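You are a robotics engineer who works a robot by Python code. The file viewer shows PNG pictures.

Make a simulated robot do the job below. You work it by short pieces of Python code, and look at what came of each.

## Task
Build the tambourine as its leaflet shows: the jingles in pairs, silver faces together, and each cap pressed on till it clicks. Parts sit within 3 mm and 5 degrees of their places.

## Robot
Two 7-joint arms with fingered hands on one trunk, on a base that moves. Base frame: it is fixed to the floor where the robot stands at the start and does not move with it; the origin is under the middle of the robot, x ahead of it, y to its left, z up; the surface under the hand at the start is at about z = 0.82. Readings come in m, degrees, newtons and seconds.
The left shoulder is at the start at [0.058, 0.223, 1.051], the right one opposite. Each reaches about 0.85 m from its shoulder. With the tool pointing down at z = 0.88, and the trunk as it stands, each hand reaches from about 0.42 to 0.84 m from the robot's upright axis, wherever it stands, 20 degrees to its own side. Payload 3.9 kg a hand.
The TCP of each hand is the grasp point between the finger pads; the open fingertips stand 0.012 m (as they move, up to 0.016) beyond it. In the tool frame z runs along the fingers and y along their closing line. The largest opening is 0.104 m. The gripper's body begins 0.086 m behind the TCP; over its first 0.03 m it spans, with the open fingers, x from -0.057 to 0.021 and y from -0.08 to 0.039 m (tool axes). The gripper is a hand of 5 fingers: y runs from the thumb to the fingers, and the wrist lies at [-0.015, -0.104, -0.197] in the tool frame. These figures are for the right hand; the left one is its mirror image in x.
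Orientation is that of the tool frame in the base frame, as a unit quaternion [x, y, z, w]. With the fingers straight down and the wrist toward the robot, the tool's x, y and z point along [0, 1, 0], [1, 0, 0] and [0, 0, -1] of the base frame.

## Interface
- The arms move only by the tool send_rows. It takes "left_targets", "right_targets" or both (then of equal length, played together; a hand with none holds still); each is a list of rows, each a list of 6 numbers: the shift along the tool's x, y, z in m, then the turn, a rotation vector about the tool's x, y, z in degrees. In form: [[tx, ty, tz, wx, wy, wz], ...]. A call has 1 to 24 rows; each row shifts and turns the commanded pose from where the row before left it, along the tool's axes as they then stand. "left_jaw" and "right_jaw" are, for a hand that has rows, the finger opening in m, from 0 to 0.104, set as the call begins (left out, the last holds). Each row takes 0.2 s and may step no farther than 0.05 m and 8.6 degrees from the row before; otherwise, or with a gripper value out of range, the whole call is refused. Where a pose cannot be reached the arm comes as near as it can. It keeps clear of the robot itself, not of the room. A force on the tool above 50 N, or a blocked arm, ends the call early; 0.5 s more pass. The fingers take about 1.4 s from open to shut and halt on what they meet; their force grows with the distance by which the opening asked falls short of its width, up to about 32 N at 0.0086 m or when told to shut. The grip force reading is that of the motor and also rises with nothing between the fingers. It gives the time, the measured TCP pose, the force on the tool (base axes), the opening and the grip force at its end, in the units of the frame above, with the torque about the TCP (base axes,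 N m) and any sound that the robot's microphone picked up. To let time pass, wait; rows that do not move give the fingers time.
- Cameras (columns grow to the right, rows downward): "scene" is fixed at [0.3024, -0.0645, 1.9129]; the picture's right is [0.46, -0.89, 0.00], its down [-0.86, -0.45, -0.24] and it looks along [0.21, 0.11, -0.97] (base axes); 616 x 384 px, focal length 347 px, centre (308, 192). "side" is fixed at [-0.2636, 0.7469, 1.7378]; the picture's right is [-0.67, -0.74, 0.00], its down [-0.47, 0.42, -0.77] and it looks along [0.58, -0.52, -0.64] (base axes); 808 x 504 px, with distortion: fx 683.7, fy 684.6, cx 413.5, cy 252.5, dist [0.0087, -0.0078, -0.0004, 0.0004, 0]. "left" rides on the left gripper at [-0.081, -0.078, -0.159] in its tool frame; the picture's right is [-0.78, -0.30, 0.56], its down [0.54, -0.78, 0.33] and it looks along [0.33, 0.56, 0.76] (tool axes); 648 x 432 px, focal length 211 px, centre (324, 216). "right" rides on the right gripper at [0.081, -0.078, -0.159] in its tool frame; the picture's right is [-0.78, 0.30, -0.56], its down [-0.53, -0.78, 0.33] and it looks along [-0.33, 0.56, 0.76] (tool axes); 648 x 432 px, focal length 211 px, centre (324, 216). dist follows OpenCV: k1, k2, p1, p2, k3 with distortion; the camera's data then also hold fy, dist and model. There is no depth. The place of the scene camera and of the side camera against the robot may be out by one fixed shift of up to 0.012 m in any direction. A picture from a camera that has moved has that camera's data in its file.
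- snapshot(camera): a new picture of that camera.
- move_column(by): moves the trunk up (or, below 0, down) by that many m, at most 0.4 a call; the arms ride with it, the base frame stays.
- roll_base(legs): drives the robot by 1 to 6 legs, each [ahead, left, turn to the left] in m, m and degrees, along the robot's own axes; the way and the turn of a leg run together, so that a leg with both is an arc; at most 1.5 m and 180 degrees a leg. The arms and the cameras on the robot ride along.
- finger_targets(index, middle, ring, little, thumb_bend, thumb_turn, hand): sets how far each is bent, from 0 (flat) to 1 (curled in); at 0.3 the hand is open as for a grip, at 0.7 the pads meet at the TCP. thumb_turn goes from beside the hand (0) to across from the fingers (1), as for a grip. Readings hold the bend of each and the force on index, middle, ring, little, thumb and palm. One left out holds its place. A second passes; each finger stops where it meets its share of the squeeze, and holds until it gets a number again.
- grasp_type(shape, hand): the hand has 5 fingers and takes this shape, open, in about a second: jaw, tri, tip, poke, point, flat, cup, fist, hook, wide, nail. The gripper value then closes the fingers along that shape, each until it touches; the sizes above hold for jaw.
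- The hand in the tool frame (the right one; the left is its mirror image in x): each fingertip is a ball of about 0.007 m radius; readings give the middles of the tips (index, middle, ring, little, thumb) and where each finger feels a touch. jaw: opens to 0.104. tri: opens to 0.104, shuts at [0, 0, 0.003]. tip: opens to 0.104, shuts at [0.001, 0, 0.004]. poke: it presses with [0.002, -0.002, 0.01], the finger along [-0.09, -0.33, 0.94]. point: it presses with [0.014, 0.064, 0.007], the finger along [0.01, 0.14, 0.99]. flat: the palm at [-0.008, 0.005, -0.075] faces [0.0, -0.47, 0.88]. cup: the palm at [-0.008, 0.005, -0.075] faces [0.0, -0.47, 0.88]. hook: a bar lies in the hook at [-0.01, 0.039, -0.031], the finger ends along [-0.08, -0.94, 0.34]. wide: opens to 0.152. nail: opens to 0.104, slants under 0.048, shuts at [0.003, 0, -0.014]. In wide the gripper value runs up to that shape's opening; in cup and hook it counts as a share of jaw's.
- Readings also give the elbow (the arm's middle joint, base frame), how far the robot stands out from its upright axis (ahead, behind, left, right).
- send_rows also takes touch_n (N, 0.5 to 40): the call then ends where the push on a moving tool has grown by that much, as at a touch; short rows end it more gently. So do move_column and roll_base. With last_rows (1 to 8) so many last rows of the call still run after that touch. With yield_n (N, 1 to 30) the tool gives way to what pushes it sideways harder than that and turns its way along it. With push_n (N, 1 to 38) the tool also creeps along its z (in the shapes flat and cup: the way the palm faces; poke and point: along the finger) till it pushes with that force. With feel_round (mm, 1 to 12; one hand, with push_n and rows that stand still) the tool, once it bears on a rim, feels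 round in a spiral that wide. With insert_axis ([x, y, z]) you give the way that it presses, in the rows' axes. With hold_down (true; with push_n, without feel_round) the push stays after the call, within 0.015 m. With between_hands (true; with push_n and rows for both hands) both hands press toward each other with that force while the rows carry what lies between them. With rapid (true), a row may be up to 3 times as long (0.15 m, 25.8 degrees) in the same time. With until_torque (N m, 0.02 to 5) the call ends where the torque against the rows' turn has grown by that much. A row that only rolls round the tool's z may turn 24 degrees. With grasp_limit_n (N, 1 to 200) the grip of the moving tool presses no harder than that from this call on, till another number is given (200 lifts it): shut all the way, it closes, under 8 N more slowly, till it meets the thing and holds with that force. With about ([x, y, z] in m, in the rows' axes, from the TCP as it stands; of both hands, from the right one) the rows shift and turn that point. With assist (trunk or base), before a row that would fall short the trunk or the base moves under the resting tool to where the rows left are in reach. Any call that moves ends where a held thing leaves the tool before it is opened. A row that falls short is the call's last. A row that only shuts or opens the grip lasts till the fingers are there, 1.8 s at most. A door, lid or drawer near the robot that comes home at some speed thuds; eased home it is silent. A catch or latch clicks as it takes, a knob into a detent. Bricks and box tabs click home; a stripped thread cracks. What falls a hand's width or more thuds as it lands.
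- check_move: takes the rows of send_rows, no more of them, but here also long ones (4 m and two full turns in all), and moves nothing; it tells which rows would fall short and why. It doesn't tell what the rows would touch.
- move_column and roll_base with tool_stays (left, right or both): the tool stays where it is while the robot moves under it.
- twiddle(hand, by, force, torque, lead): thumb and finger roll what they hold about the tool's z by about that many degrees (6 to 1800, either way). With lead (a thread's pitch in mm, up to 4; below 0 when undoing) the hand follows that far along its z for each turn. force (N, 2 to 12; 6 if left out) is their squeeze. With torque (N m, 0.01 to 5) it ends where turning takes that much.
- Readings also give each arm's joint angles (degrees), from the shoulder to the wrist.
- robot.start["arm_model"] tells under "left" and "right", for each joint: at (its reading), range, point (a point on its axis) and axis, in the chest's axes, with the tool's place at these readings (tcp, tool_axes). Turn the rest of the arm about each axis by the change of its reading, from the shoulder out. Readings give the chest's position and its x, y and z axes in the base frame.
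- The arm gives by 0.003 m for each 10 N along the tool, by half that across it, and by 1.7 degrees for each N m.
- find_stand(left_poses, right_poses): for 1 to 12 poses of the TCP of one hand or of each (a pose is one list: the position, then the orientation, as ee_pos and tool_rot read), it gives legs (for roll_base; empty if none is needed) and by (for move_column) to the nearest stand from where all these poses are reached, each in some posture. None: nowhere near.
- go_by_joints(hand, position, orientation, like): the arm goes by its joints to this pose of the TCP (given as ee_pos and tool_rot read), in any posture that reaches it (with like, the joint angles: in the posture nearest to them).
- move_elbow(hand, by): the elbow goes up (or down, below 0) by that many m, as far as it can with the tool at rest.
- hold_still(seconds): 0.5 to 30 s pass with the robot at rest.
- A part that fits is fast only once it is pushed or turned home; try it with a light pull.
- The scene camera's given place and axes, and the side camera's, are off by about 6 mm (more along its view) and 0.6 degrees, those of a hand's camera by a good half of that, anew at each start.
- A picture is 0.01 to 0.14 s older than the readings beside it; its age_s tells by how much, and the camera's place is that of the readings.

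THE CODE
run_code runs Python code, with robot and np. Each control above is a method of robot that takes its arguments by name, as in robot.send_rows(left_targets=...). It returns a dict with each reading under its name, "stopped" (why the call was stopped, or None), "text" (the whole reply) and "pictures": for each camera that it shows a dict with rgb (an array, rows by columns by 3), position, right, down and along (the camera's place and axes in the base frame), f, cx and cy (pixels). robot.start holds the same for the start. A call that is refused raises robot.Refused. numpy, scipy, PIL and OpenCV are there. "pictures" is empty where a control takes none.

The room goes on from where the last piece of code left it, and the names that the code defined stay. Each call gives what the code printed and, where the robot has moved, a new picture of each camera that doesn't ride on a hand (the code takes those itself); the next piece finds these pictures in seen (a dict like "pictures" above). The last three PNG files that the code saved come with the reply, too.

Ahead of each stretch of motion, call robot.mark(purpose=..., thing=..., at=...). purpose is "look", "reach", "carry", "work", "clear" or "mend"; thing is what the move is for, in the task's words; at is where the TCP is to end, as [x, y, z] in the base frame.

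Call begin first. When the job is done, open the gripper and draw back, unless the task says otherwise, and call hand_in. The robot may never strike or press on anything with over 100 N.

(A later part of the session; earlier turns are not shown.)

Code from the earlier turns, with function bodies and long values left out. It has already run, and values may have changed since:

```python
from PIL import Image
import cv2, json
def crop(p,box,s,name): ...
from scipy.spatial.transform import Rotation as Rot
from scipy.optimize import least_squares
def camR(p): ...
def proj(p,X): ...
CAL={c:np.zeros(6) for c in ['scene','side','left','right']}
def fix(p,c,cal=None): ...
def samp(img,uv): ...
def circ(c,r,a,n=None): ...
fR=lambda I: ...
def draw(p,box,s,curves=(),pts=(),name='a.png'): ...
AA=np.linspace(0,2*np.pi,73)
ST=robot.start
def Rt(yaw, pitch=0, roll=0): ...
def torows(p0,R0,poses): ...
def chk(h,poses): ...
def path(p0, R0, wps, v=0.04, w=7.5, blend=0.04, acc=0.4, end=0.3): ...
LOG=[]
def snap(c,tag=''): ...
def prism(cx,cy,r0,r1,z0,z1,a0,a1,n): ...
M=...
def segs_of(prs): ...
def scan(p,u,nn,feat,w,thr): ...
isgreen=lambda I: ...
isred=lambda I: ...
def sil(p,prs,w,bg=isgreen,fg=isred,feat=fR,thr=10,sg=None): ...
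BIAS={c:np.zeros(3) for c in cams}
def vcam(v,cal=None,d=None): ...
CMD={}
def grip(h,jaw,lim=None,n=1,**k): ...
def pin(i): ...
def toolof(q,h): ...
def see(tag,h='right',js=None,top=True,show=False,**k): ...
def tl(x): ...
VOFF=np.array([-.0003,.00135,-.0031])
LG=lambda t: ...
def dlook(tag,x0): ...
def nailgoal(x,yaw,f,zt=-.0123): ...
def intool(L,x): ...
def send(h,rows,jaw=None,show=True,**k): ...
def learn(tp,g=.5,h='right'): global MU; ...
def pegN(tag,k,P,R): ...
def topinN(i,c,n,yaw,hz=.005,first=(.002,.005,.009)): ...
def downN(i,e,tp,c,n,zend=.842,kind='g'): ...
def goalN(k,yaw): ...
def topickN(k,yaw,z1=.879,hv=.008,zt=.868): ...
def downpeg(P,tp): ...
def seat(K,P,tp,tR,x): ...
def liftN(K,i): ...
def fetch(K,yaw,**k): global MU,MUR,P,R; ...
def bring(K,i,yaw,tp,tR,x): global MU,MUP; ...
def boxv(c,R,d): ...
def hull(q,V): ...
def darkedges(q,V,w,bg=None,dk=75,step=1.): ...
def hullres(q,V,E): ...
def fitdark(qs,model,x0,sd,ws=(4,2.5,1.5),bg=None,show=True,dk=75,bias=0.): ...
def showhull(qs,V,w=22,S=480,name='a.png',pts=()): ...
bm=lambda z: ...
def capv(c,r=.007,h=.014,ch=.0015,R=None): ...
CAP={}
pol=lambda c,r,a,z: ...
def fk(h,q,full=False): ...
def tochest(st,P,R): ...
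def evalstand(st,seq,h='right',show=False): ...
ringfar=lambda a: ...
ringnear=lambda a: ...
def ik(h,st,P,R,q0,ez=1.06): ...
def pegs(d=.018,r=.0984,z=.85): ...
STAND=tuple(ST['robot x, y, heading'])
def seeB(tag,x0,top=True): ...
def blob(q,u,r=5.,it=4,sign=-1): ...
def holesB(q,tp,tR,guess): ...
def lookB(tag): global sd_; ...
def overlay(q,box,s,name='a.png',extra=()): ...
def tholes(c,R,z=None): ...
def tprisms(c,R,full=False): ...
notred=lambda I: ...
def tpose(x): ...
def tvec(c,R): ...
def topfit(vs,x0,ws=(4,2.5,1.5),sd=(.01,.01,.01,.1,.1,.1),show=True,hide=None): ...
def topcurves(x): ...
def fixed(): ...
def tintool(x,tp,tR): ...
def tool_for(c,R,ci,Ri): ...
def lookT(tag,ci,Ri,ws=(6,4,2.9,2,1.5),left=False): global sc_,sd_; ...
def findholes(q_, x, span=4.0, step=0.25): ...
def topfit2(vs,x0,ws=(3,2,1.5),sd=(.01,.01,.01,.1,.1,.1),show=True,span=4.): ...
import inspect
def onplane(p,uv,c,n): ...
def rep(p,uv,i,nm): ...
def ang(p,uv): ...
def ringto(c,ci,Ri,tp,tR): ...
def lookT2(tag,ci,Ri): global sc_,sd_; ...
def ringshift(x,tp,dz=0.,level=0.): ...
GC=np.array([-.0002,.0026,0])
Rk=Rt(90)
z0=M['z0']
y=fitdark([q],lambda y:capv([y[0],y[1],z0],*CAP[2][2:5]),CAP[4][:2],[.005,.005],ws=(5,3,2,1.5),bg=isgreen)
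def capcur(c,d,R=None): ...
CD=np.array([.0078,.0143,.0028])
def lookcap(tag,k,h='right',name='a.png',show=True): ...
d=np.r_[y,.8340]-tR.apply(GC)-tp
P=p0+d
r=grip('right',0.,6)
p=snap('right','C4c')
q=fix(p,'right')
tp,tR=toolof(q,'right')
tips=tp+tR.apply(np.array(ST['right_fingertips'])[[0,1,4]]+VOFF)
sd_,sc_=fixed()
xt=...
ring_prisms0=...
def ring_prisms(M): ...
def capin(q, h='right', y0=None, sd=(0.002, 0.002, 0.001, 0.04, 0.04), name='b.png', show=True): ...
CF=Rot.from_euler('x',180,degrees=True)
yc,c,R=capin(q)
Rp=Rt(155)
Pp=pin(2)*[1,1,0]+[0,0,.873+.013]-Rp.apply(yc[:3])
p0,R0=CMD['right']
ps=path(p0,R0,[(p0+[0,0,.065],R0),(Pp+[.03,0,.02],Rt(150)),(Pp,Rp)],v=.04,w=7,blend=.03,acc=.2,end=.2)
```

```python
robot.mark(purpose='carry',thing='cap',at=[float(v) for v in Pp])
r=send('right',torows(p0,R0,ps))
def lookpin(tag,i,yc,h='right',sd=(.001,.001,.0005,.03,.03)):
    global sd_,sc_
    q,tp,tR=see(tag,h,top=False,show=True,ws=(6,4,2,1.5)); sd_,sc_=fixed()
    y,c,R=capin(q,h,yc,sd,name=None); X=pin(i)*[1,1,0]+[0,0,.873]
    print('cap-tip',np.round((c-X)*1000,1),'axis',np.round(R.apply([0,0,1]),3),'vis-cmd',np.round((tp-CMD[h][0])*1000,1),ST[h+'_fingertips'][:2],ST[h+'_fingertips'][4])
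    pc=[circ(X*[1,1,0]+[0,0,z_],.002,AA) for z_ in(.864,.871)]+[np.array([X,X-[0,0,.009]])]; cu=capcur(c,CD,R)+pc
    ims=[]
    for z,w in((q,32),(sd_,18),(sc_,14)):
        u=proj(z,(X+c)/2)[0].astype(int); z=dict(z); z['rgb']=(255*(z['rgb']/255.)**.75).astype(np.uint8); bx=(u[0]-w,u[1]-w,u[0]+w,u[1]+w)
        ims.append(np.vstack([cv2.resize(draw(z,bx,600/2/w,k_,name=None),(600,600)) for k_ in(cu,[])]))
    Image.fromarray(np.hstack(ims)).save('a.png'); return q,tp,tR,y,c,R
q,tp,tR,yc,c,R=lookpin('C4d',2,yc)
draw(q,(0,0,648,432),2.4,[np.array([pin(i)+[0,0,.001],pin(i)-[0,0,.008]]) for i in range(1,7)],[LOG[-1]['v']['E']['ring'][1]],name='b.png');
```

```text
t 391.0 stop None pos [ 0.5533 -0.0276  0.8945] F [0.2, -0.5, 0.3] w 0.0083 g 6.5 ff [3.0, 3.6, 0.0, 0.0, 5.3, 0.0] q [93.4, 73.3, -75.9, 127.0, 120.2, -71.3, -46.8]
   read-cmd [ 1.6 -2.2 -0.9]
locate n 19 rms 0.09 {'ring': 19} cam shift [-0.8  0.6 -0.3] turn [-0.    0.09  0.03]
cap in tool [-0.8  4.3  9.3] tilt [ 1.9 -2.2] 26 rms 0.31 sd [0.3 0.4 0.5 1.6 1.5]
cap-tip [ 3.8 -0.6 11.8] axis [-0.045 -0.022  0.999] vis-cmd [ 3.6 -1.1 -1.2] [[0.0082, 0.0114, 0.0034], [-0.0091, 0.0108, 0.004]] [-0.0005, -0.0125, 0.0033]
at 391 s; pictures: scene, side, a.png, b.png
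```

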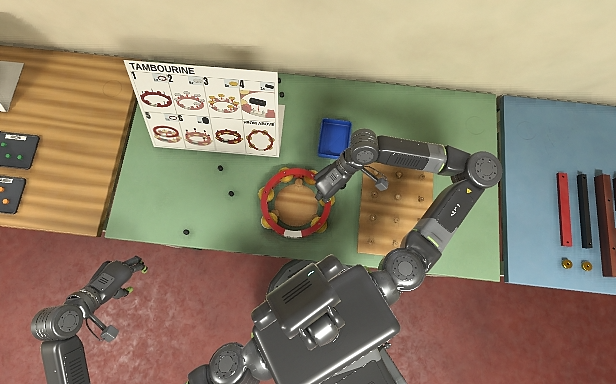

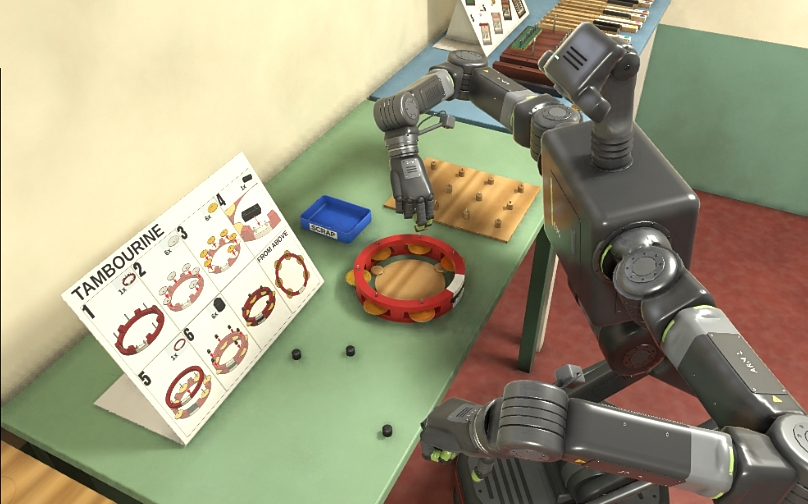

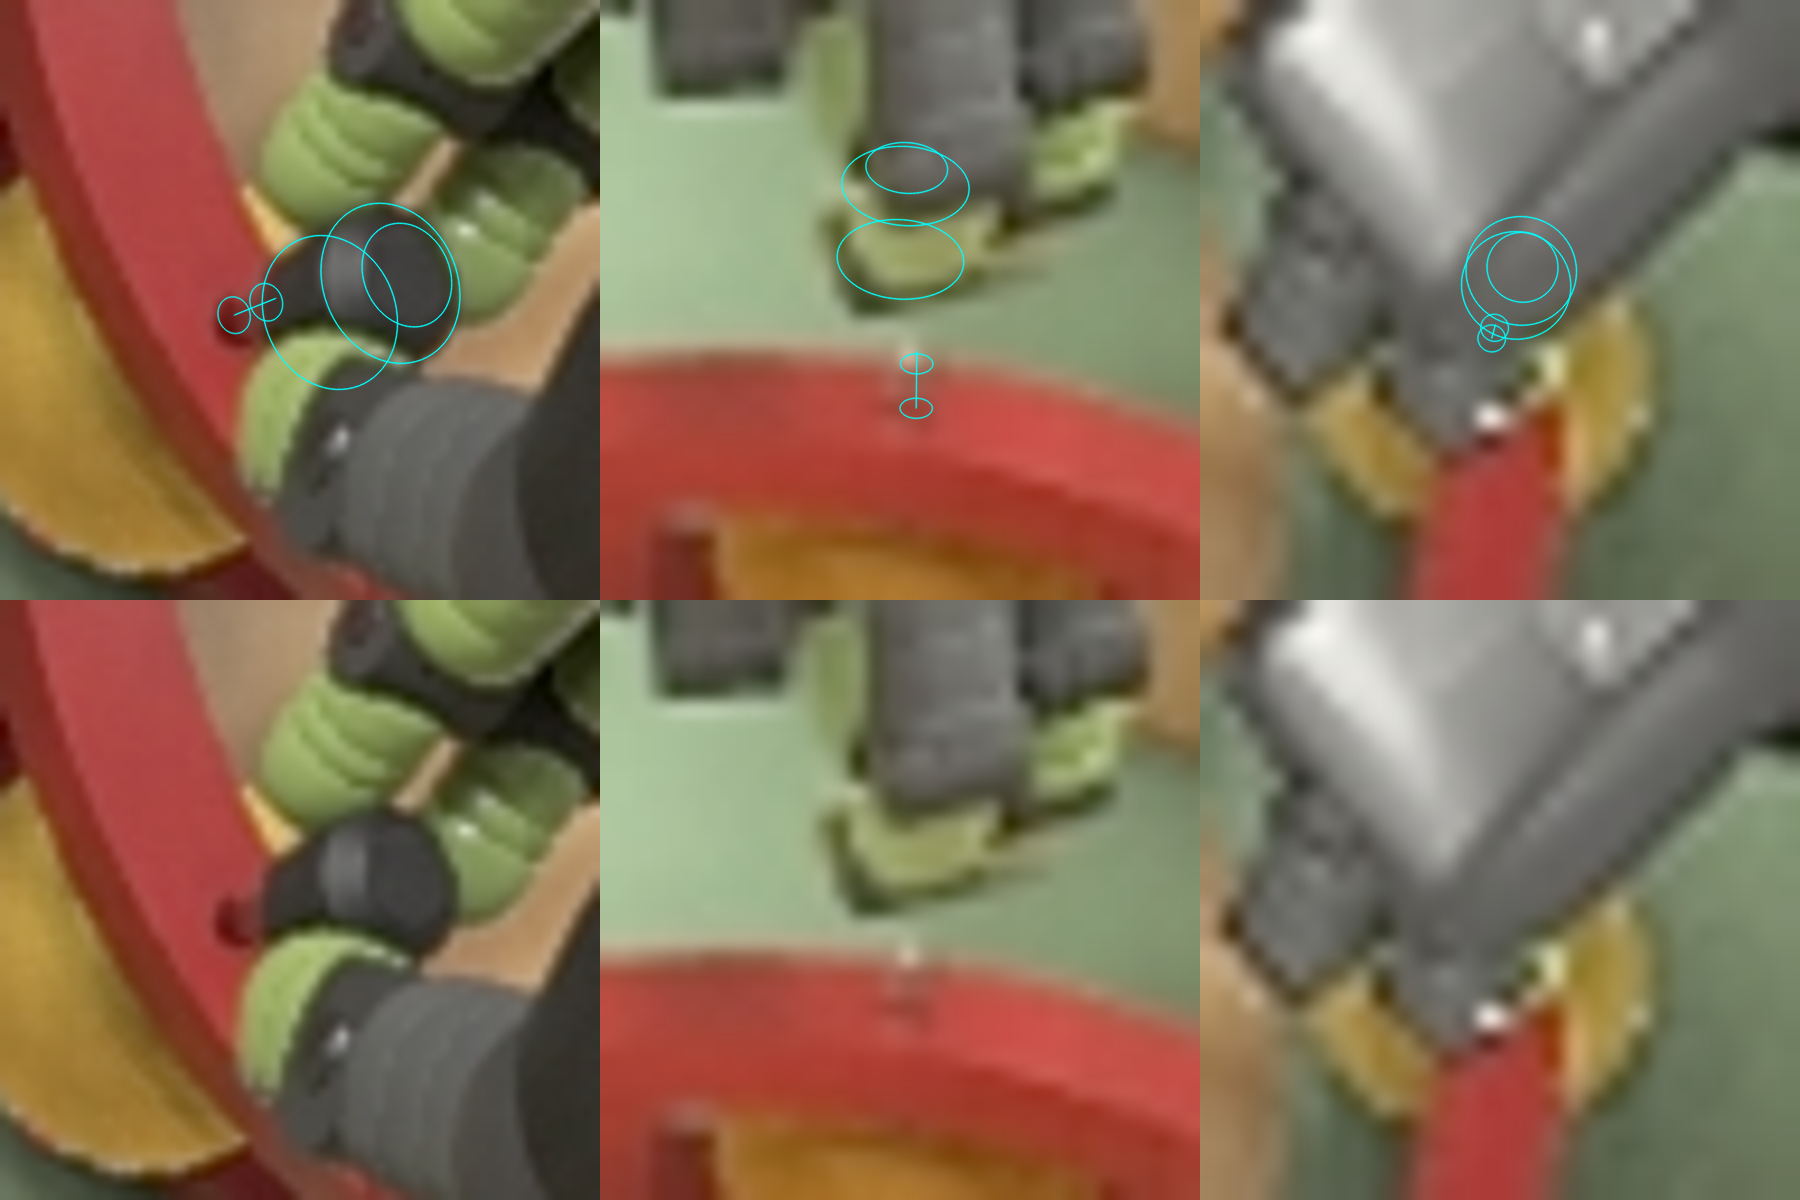

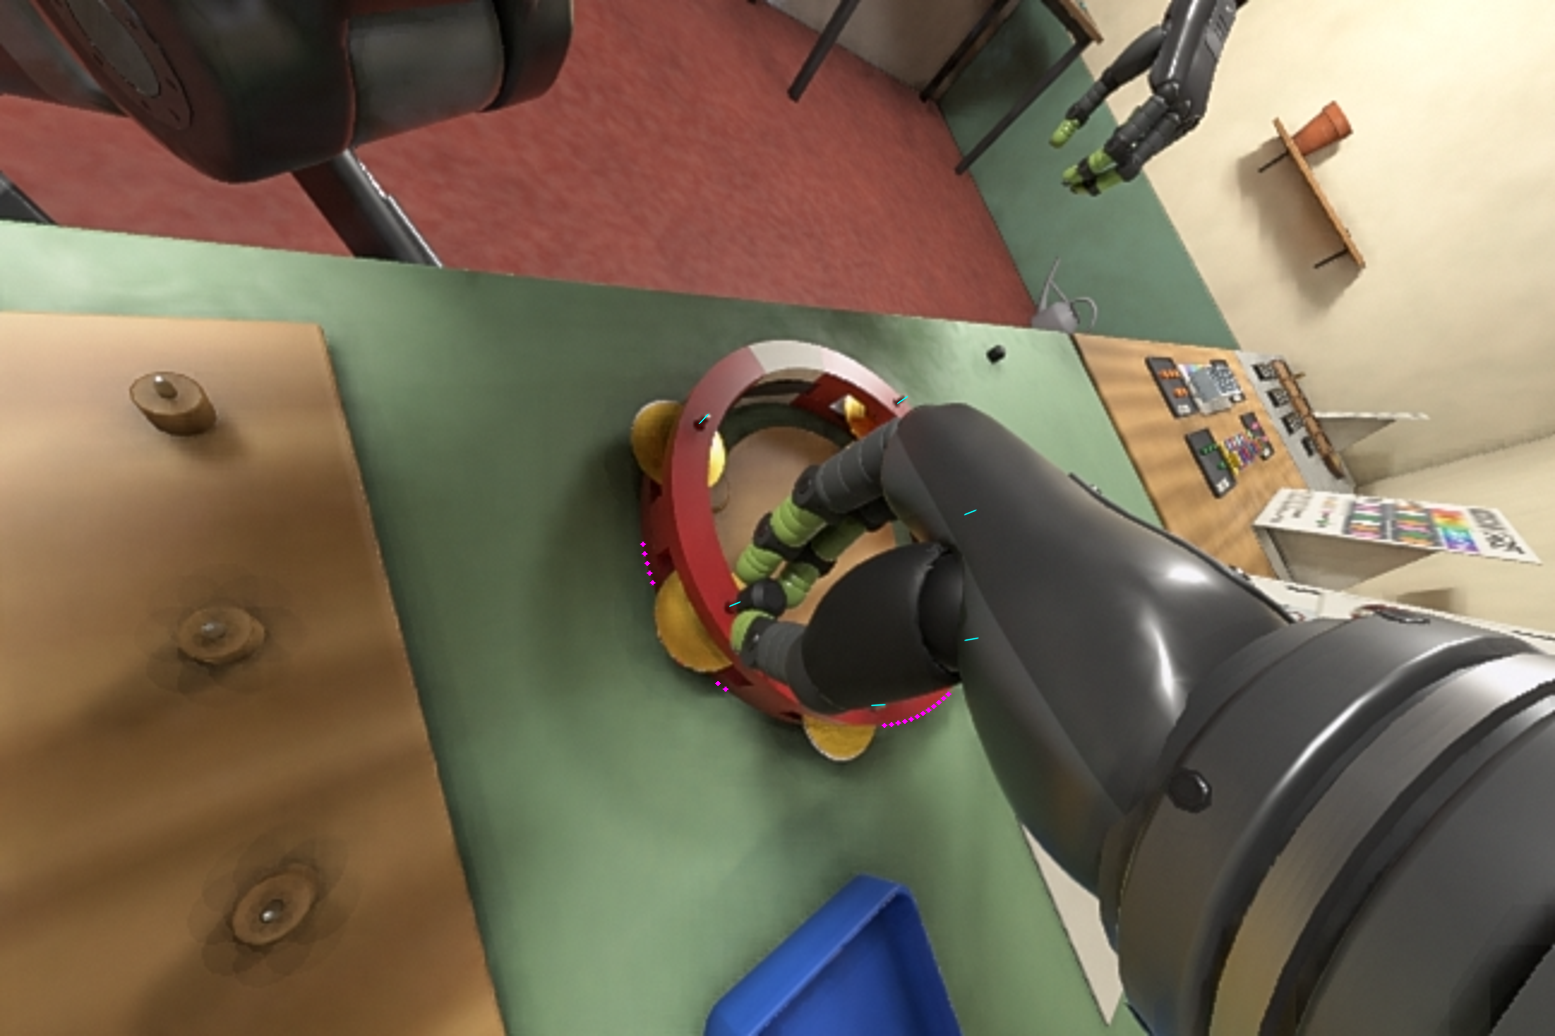

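```python
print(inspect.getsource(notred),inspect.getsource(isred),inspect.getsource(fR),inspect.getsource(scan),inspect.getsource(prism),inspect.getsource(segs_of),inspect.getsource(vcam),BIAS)
z=dict(q); z['rgb']=(255*(q['rgb']/255.)**.7).astype(np.uint8)
cu=[circ([M['ux'],M['uy'],z_],r_,np.linspace(0,2*np.pi,200)) for r_,z_ in((M['ri'],M['uz']+.0113),(M['ro'],M['uz']+.0113),(M['ro'],M['uz']))]+[circ([M['cx'],M['cy'],z0],M['ro'],np.linspace(0,2*np.pi,200))]+[circ(pin(i)*[1,1,0]+[0,0,.864],.003,AA) for i in range(1,7)]
draw(z,(255,130,405,325),7,cu,name='a.png'); draw(z,(255,130,405,325),7,[],name='b.png');
```

```text
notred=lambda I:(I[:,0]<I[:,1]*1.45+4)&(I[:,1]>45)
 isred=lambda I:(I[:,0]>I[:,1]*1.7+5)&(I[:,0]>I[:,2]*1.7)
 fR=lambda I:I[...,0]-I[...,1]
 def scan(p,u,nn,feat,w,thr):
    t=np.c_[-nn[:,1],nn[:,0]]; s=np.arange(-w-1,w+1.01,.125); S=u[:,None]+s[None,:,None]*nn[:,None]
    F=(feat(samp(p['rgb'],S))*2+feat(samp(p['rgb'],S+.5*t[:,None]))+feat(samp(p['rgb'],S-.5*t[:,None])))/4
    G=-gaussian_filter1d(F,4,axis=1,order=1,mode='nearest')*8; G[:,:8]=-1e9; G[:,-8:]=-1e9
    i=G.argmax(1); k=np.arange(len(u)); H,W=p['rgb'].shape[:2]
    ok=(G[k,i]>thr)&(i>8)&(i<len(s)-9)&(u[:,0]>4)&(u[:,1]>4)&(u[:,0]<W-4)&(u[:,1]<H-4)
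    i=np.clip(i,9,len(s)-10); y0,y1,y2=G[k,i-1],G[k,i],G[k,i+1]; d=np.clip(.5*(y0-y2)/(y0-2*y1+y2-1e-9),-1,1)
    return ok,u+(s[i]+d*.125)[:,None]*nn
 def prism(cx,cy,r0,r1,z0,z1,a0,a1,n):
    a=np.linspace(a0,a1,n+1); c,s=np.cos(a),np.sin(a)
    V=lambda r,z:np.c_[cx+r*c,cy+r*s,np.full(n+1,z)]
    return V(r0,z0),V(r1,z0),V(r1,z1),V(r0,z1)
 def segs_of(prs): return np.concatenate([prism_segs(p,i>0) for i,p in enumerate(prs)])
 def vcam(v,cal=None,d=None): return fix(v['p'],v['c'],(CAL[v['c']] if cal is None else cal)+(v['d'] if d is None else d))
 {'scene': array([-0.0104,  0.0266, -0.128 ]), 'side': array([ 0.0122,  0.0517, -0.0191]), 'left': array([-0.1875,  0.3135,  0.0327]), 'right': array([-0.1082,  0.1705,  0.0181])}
at 391 s; pictures: a.png, b.png
```

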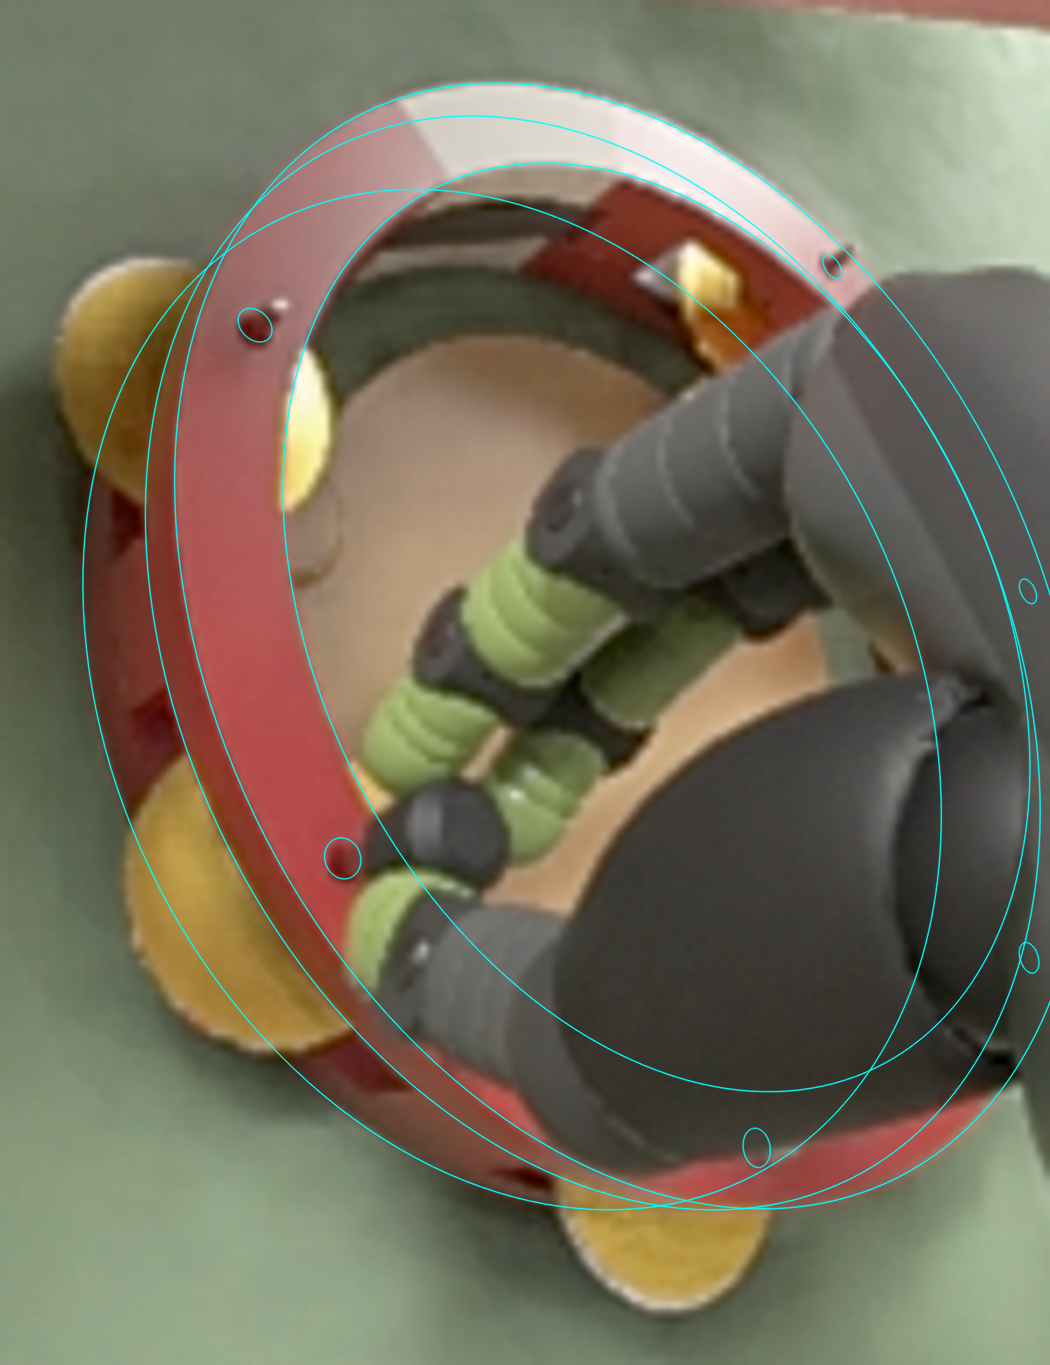

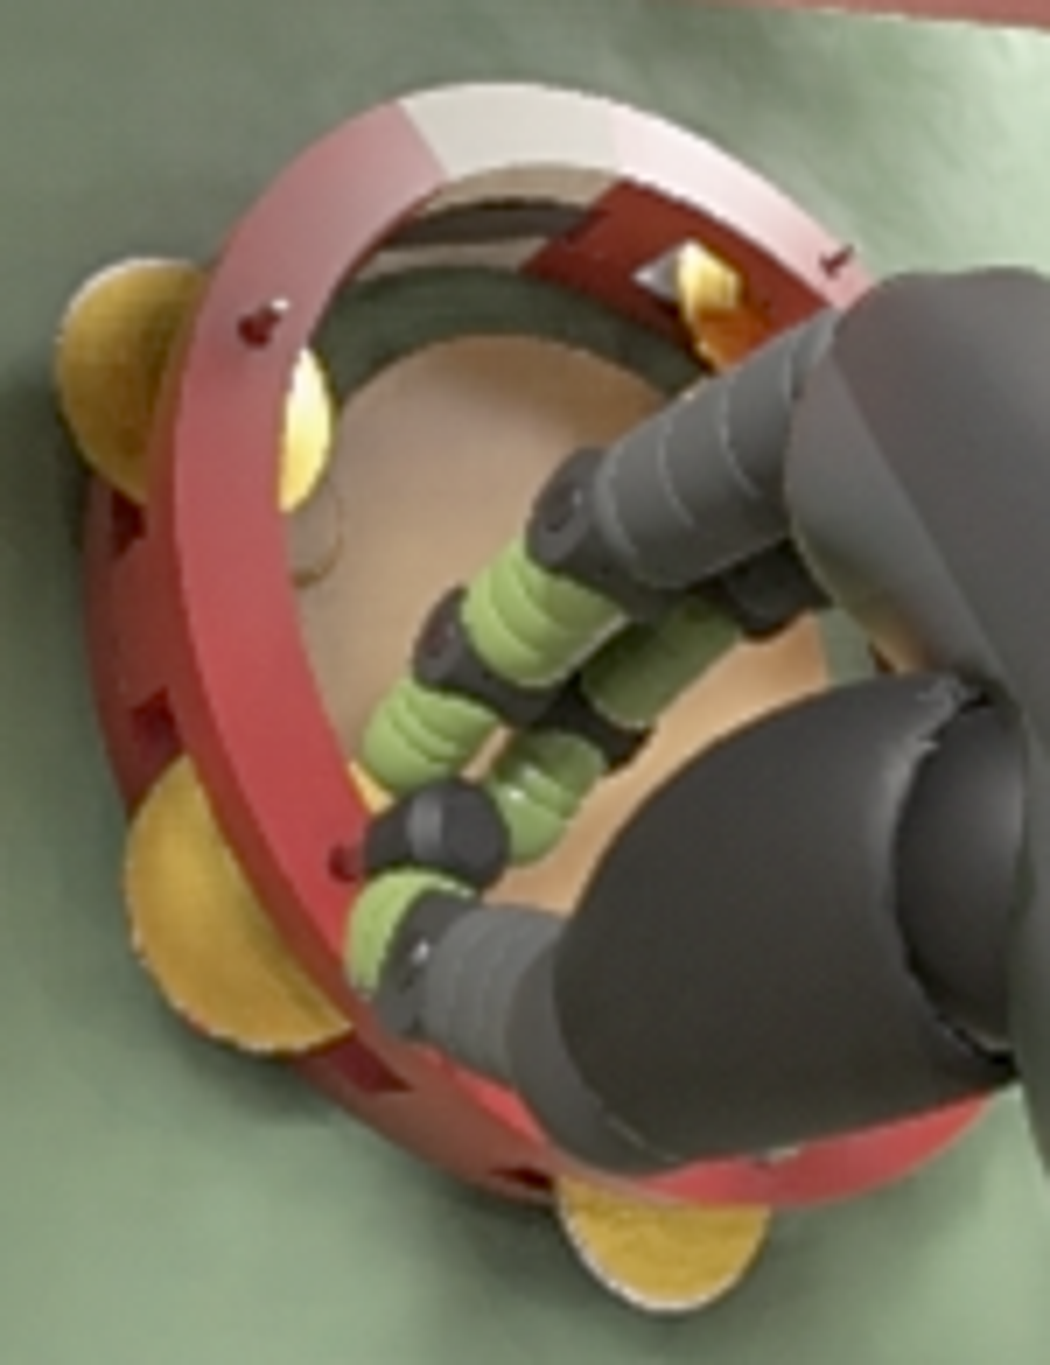

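```python
M['th']+=np.radians(.3)
def topedges(q,w):
    a=np.linspace(0,2*np.pi,240,endpoint=False); out=[]; Hh,Ww=q['rgb'].shape[:2]; zt=M['uz']+.0113
    for r_,s_ in((M['ro'],1),(M['ri'],-1)):
        X=circ([M['ux'],M['uy'],zt],r_,a); Xi=circ([M['ux'],M['uy'],zt],r_-s_*.002,a); Xt=circ([M['ux'],M['uy'],zt],r_,a+.01)
        ok=(X-q['position'])@camR(q)[2]>.04; u=proj(q,X); t=proj(q,Xt)-u; t/=np.linalg.norm(t,axis=1)[:,None]; n=np.c_[t[:,1],-t[:,0]]; n*=np.sign(((u-proj(q,Xi))*n).sum(1))[:,None]
        ok&=(u[:,0]>8)&(u[:,1]>8)&(u[:,0]<Ww-8)&(u[:,1]<Hh-8); ts=np.arange(-w-2,w+2.01,.25)
        for k in np.where(ok)[0]:
            pr=sum(samp(q['rgb'],u[k]+ts[:,None]*n[k]+j*t[k]) for j in(-.5,0,.5))/3; d=np.linalg.norm(pr[4:]-pr[:-4],axis=1); tt=ts[2:-2]; i=np.argmax(np.where(np.abs(tt)<=w,d,0))
            if d[i]<12 or abs(tt[i])>w-.2: continue
            I,O=samp(q['rgb'],u[k]+np.array([tt[i]-1.6,tt[i]+1.6])[:,None]*n[k])
            if not(I[0]>I[1]+18 and abs(I[1]-I[2])<22 and I[0]>70) or np.linalg.norm(I-O)<25 or O.max()<60 and O.max()-O.min()<10: continue
            m=np.abs(ts-tt[i])<=1.6; f=np.clip((pr[m]-I)@(O-I)/((O-I)@(O-I)),0,1); e=ts[m][-1]+.125-f.sum()*.25
            out.append(np.r_[X[k],u[k]+e*n[k],n[k]])
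    return np.array(out).reshape(-1,7)
def see2(tag,h='right',p=None,ws=(5,3,2,1.5),show=True):
    if p is None: p=snap(h,tag)
    d=np.zeros(6); pr=np.r_[[.002]*3,[np.radians(.3)]*3]; SG=segs_of(ring_prisms(M)).mean(1)
    for w in ws:
        q=fix(p,h,CAL[h]+d); T=topedges(q,w); i,e_,n_=sil(q,ring_prisms(M),w)
        def f(d):
            q=fix(p,h,CAL[h]+d); e=np.r_[((proj(q,T[:,:3])-T[:,3:5])*T[:,5:]).sum(1) if len(T) else [],((proj(q,SG[i])-e_)*n_).sum(1)+BIAS[h][0] if len(i) else []]/.35
            return np.r_[np.sign(e)*np.sqrt(np.log1p(e*e))*.6,d/pr]
        s=least_squares(f,d,x_scale=.001); d=s.x
    q=fix(p,h,CAL[h]+d); LOG[-1]['q2']=q; LOG[-1]['T']=T
    if show: print('see2',len(T),len(i),'rms',round(np.std(s.fun[:-6])*.35/.6,2),'shift',np.round((q['position']-fix(p,h)['position'])*1000,1),'turn',np.round(np.degrees(d[3:]),2))
    return (q,)+toolof(q,h)
def lookpin(tag,i,yc,h='right',sd=(.001,.001,.0005,.03,.03),p=None):
    global sd_,sc_
    q,tp,tR=see2(tag,h,p); sd_,sc_=fixed()
    y,c,R=capin(q,h,yc,sd,name=None); X=pin(i)*[1,1,0]+[0,0,.873]
    print('cap-tip',np.round((c-X)*1000,1),'axis',np.round(R.apply([0,0,1]),3),'vis-cmd',np.round((tp-CMD[h][0])*1000,1),ST[h+'_fingertips'][:2],ST[h+'_fingertips'][4])
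    pc=[circ(X*[1,1,0]+[0,0,.864],.003,AA),circ(X*[1,1,0]+[0,0,.871],.002,AA),np.array([X,X-[0,0,.009]])]; cu=capcur(c,CD,R)+pc
    ims=[]
    for z,w in((q,32),(sd_,18),(sc_,14)):
        u=proj(z,(X+c)/2)[0].astype(int); z=dict(z); z['rgb']=(255*(z['rgb']/255.)**.75).astype(np.uint8); bx=(u[0]-w,u[1]-w,u[0]+w,u[1]+w)
        ims.append(np.vstack([cv2.resize(draw(z,bx,560/2/w,k_,name=None),(560,560)) for k_ in(cu,[])]))
    Image.fromarray(np.hstack(ims)).save('a.png'); return q,tp,tR,y,c,R
y_pick=np.r_[-.0003,.0043,.0095,0,0]
q,tp,tR,yc,c,R=lookpin('C4d',2,y_pick,p=LG('C4d')['p']); draw(q,(255,130,405,325),5,[],[LOG[-1]['T'][:,3:5]],name='b.png');
```

```text
see2 186 19 rms 0.2 shift [-0.9  0.4  0.2] turn [ 0.06  0.   -0.02]
cap in tool [-0.7  4.6  9.4] tilt [ 0.3 -0.3] 26 rms 0.33 sd [0.3 0.3 0.5 1.5 1.5]
cap-tip [ 3.  -1.1 12.2] axis [-0.006 -0.004  1.   ] vis-cmd [ 3.6 -1.3 -0.7] [[0.0082, 0.0114, 0.0034], [-0.0091, 0.0108, 0.004]] [-0.0005, -0.0125, 0.0033]
at 391 s; pictures: a.png, b.png
```

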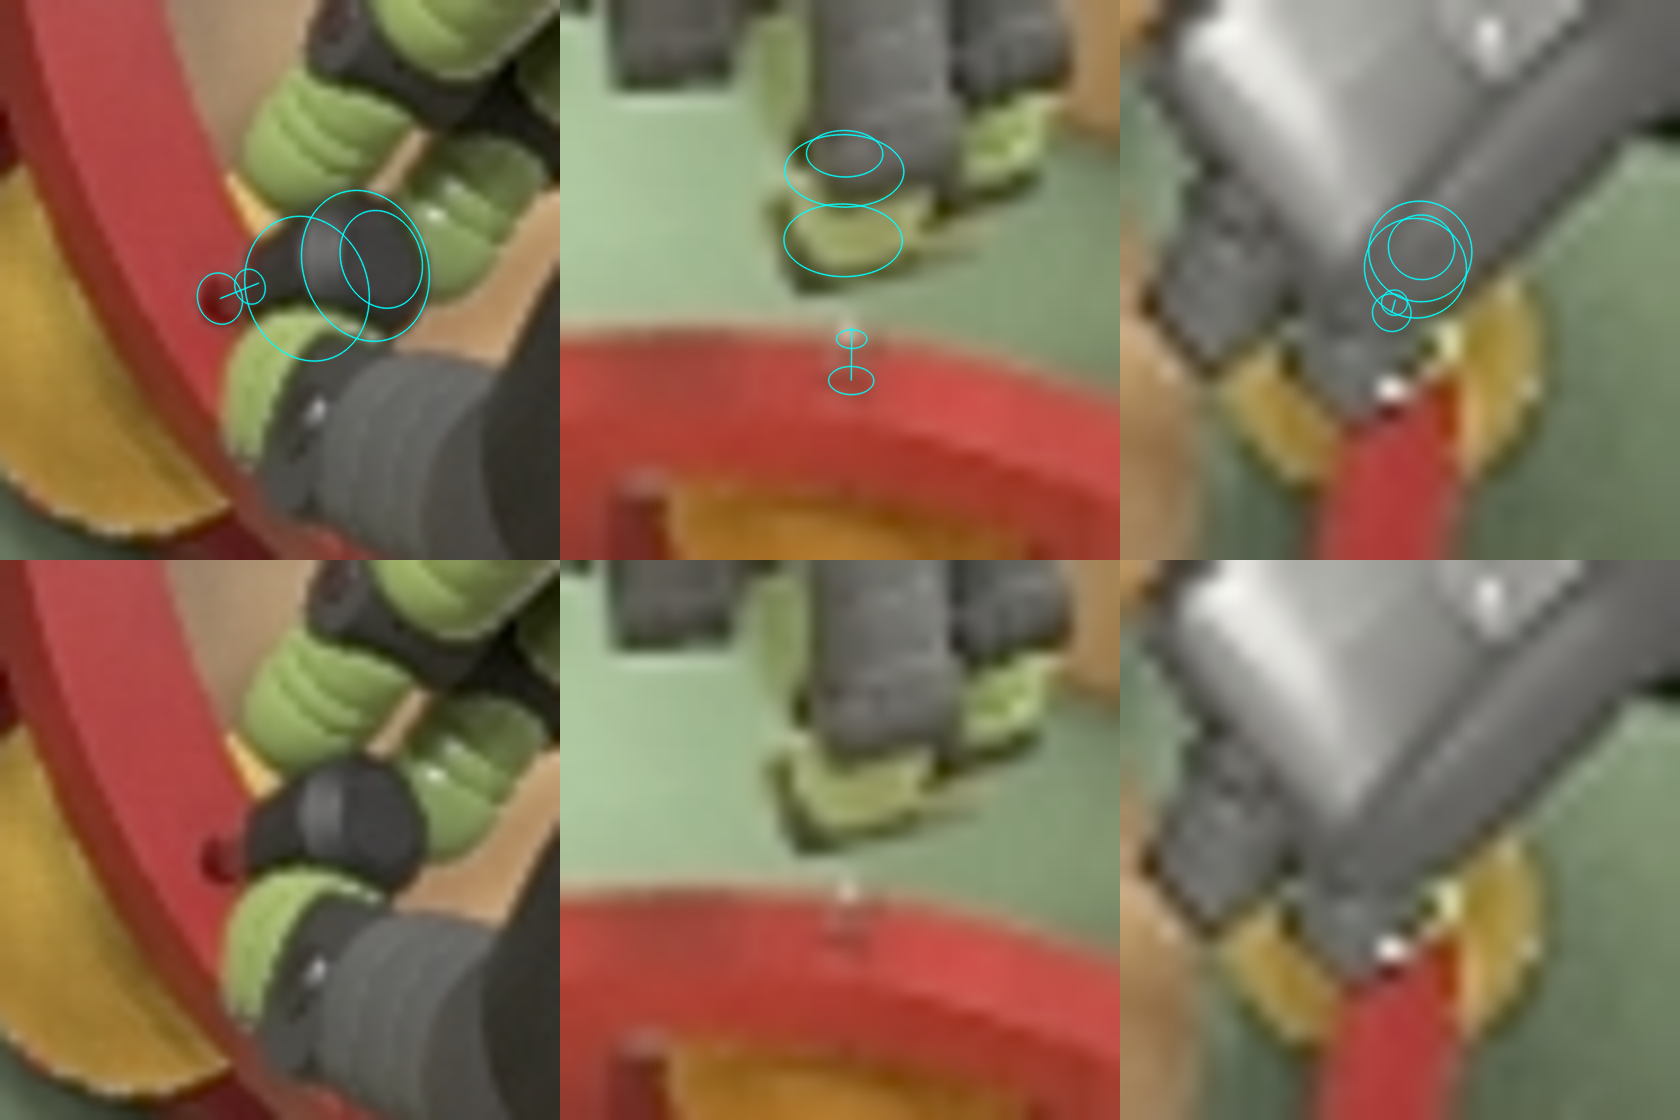

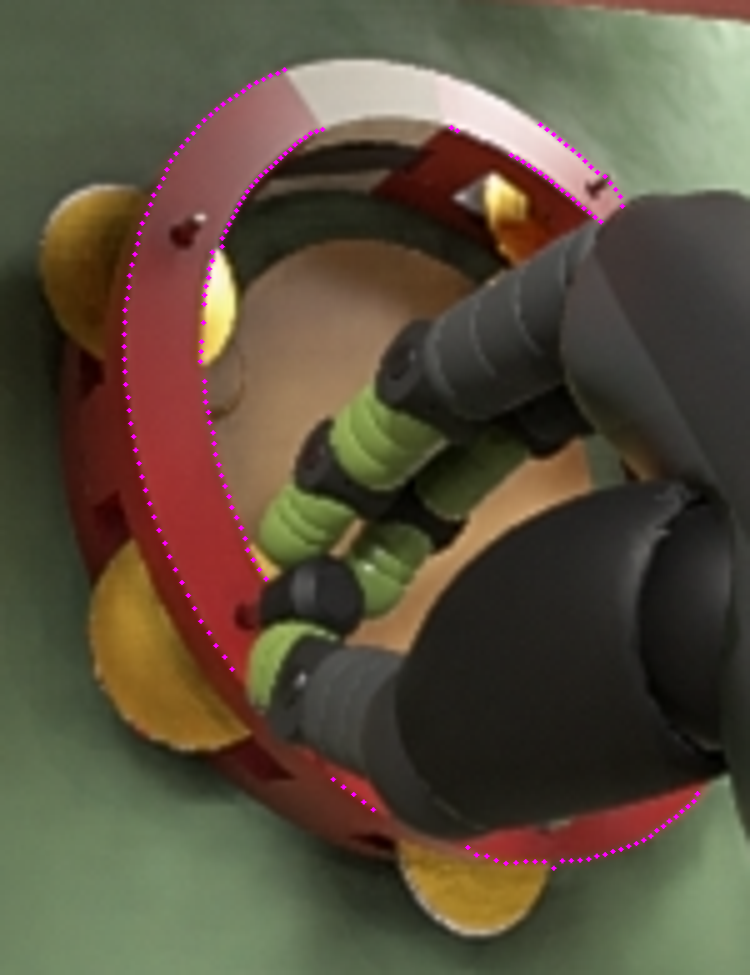

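```python
def tipof(i): return pin(i)*[1,1,0]+[0,0,.873]
def slide(h,d,v=.004,frac=.6,**k):
    p0,R0=CMD[h]; d=np.array(d,float)
    ps=path(p0,R0,[(p0+d*[1,1,frac],R0),(p0+d,R0)],v=v,blend=.003,acc=.6,end=.4); return send(h,torows(p0,R0,ps),**k)
d=tipof(2)+[0,0,.002]-c; robot.mark(purpose='carry',thing='cap',at=[float(v) for v in CMD['right'][0]+d])
r=slide('right',d,touch_n=3)
q,tp,tR,yc,c,R=lookpin('C4e',2,y_pick)
```

```text
t 392.2 stop None pos [ 0.5482 -0.0274  0.8829] F [0.0, 0.0, 0.5] w 0.0083 g 5.6 ff [3.0, 3.6, 0.1, 0.1, 5.3, 0.0] q [92.0, 73.0, -76.7, 127.7, 118.5, -69.6, -46.7]
   read-cmd [-0.4 -3.1 -2.2]
see2 170 22 rms 0.19 shift [-0.1 -0.3  0.4] turn [-0.06 -0.02 -0.06]
cap in tool [-0.1  5.1  9.4] tilt [-1.8  1.7] 23 rms 0.31 sd [0.3 0.3 0.5 1.5 1.5]
cap-tip [-1.9 -0.7  0.8] axis [0.042 0.014 0.999] vis-cmd [ 2.4 -1.6 -1.9] [[0.0082, 0.0114, 0.0034], [-0.0091, 0.0108, 0.004]] [-0.0005, -0.0125, 0.0033]
at 392 s; pictures: scene, side, a.png
```

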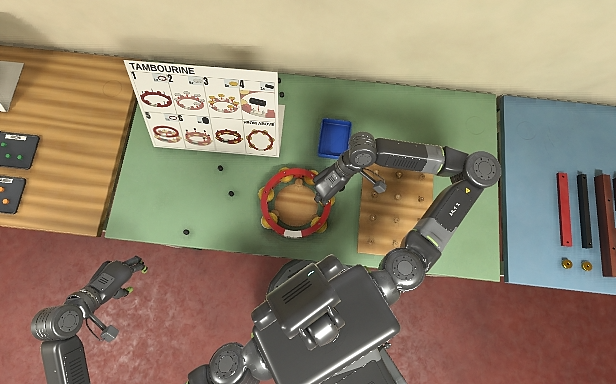

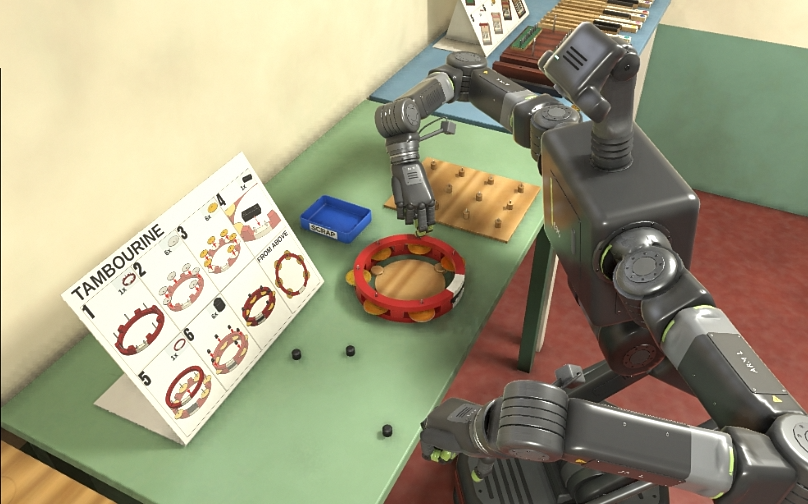

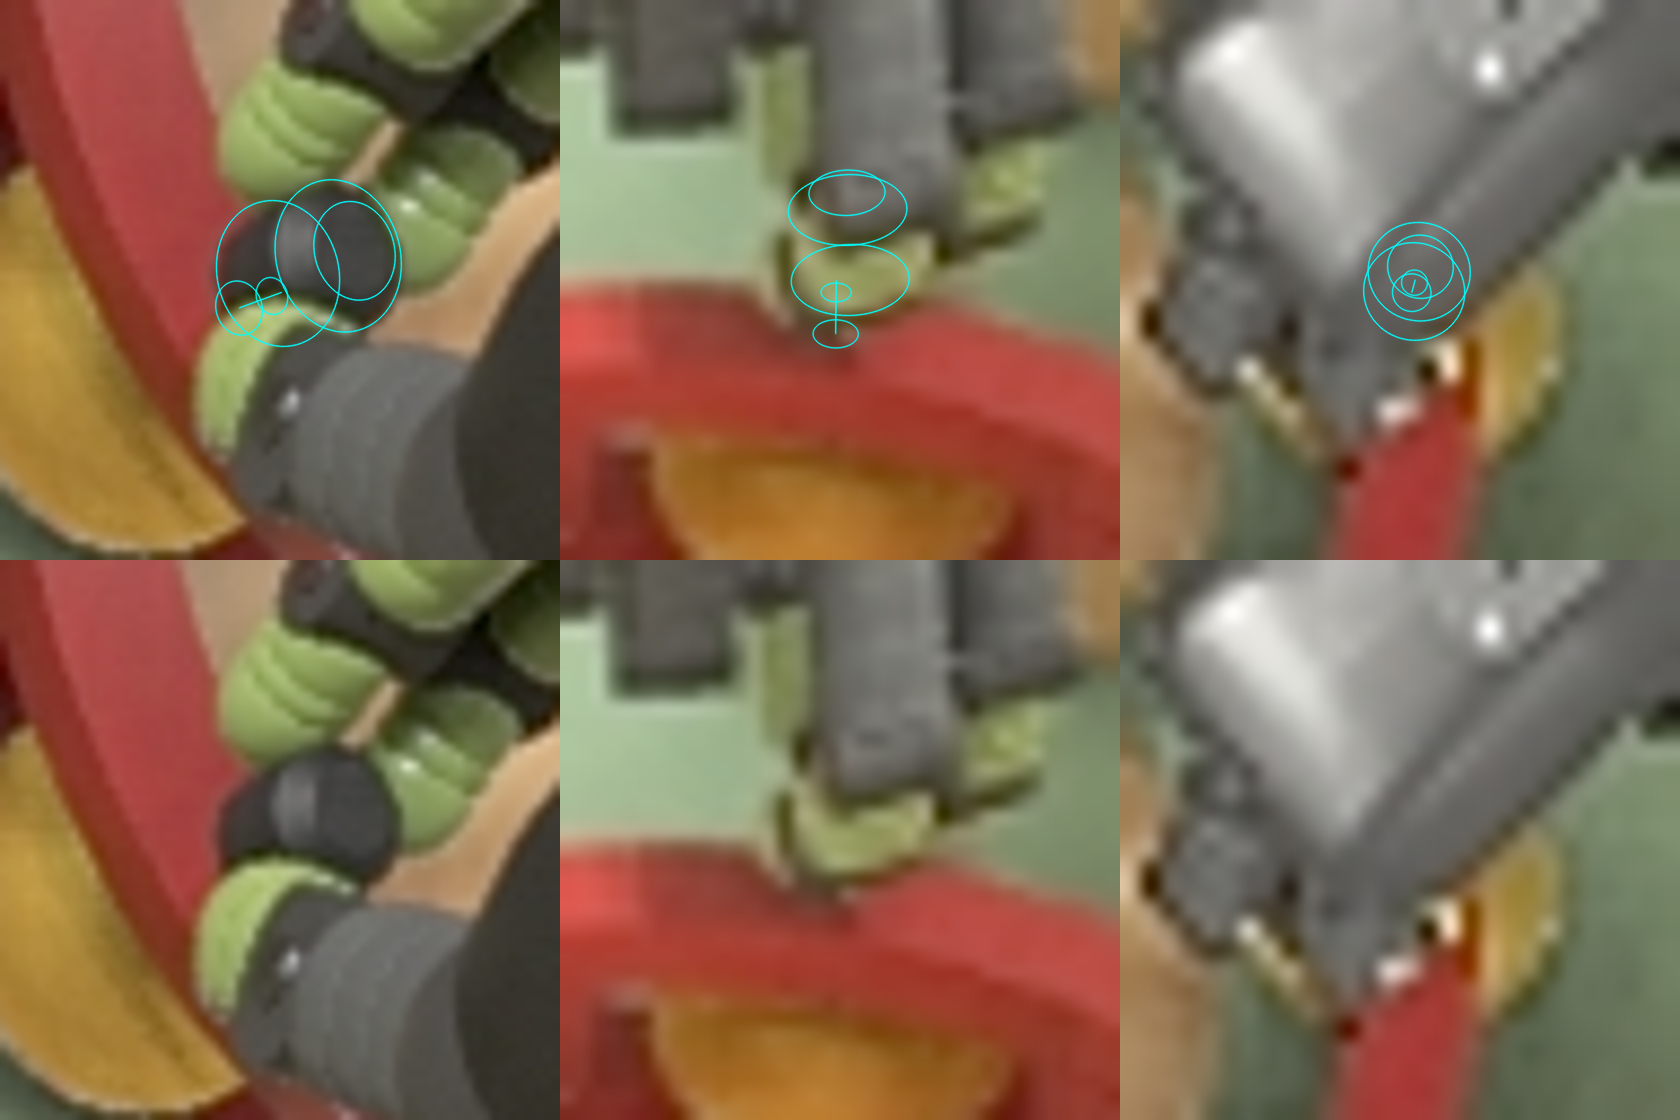

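```python
_capin=capin
def capin(q,*a,**k):
    z=dict(q); z['rgb']=np.repeat(q['rgb'].max(2)[...,None],3,2); return _capin(z,*a,**k)
yc,c,R=capin(q,'right',y_pick,(.001,.001,.0005,.03,.03),name=None); e=c-tipof(2); print(e*1000)
p0,R0=CMD['right']; d=-e*[1,1,0]
robot.mark(purpose='carry',thing='cap',at=[float(v) for v in p0+d-[0,0,.008]])
ps=[(p0+d,R0),(p0+d,R0)]+[(p0+d-[0,0,z_],R0) for z_ in(.001,.0025,.004,.0055,.007,.008)]
r=send('right',torows(p0,R0,ps),touch_n=3); print([l for l in r['text'].split('\n') if 'sound' in l or 'click' in l],r['right_touch'])
q,tp,tR,yc,c,R=lookpin('C4f',2,y_pick,sd=(.001,.001,.001,.04,.04))
```

```text
cap in tool [-0.6  4.4  9.3] tilt [ 1.3 -1.3] 33 rms 0.29 sd [0.3 0.3 0.5 1.6 1.4]
[-1.0553 -0.528   0.8844]
t 394.1 stop None pos [ 0.5504 -0.0245  0.8755] F [-1.3, 1.4, 0.2] w 0.0083 g 6.2 ff [3.1, 4.3, 0.0, 0.0, 5.2, 0.1] q [90.9, 73.0, -77.1, 127.5, 117.7, -68.9, -47.4]
   read-cmd [ 0.7 -0.7 -1.6]
[] [[0.0049, 0.0087, 0.0036], [-0.006, 0.007, 0.004], None, None, [-0.0007, -0.0059, 0.0026]]
see2 162 19 rms 0.18 shift [-1.7 -0.   1.2] turn [ 0.   -0.01 -0.15]
cap in tool [-0.5  4.5  9. ] tilt [ 0.4 -0.3] 30 rms 0.26 sd [0.4 0.5 0.8 1.9 1.8]
cap-tip [-0.2  0.9 -6.3] axis [-0.008 -0.002  1.   ] vis-cmd [ 2.4 -0.7 -1.5] [[0.0082, 0.0114, 0.0034], [-0.0091, 0.0108, 0.004]] [0.0003, -0.0116, 0.0032]
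at 394 s; pictures: scene, side, a.png
```

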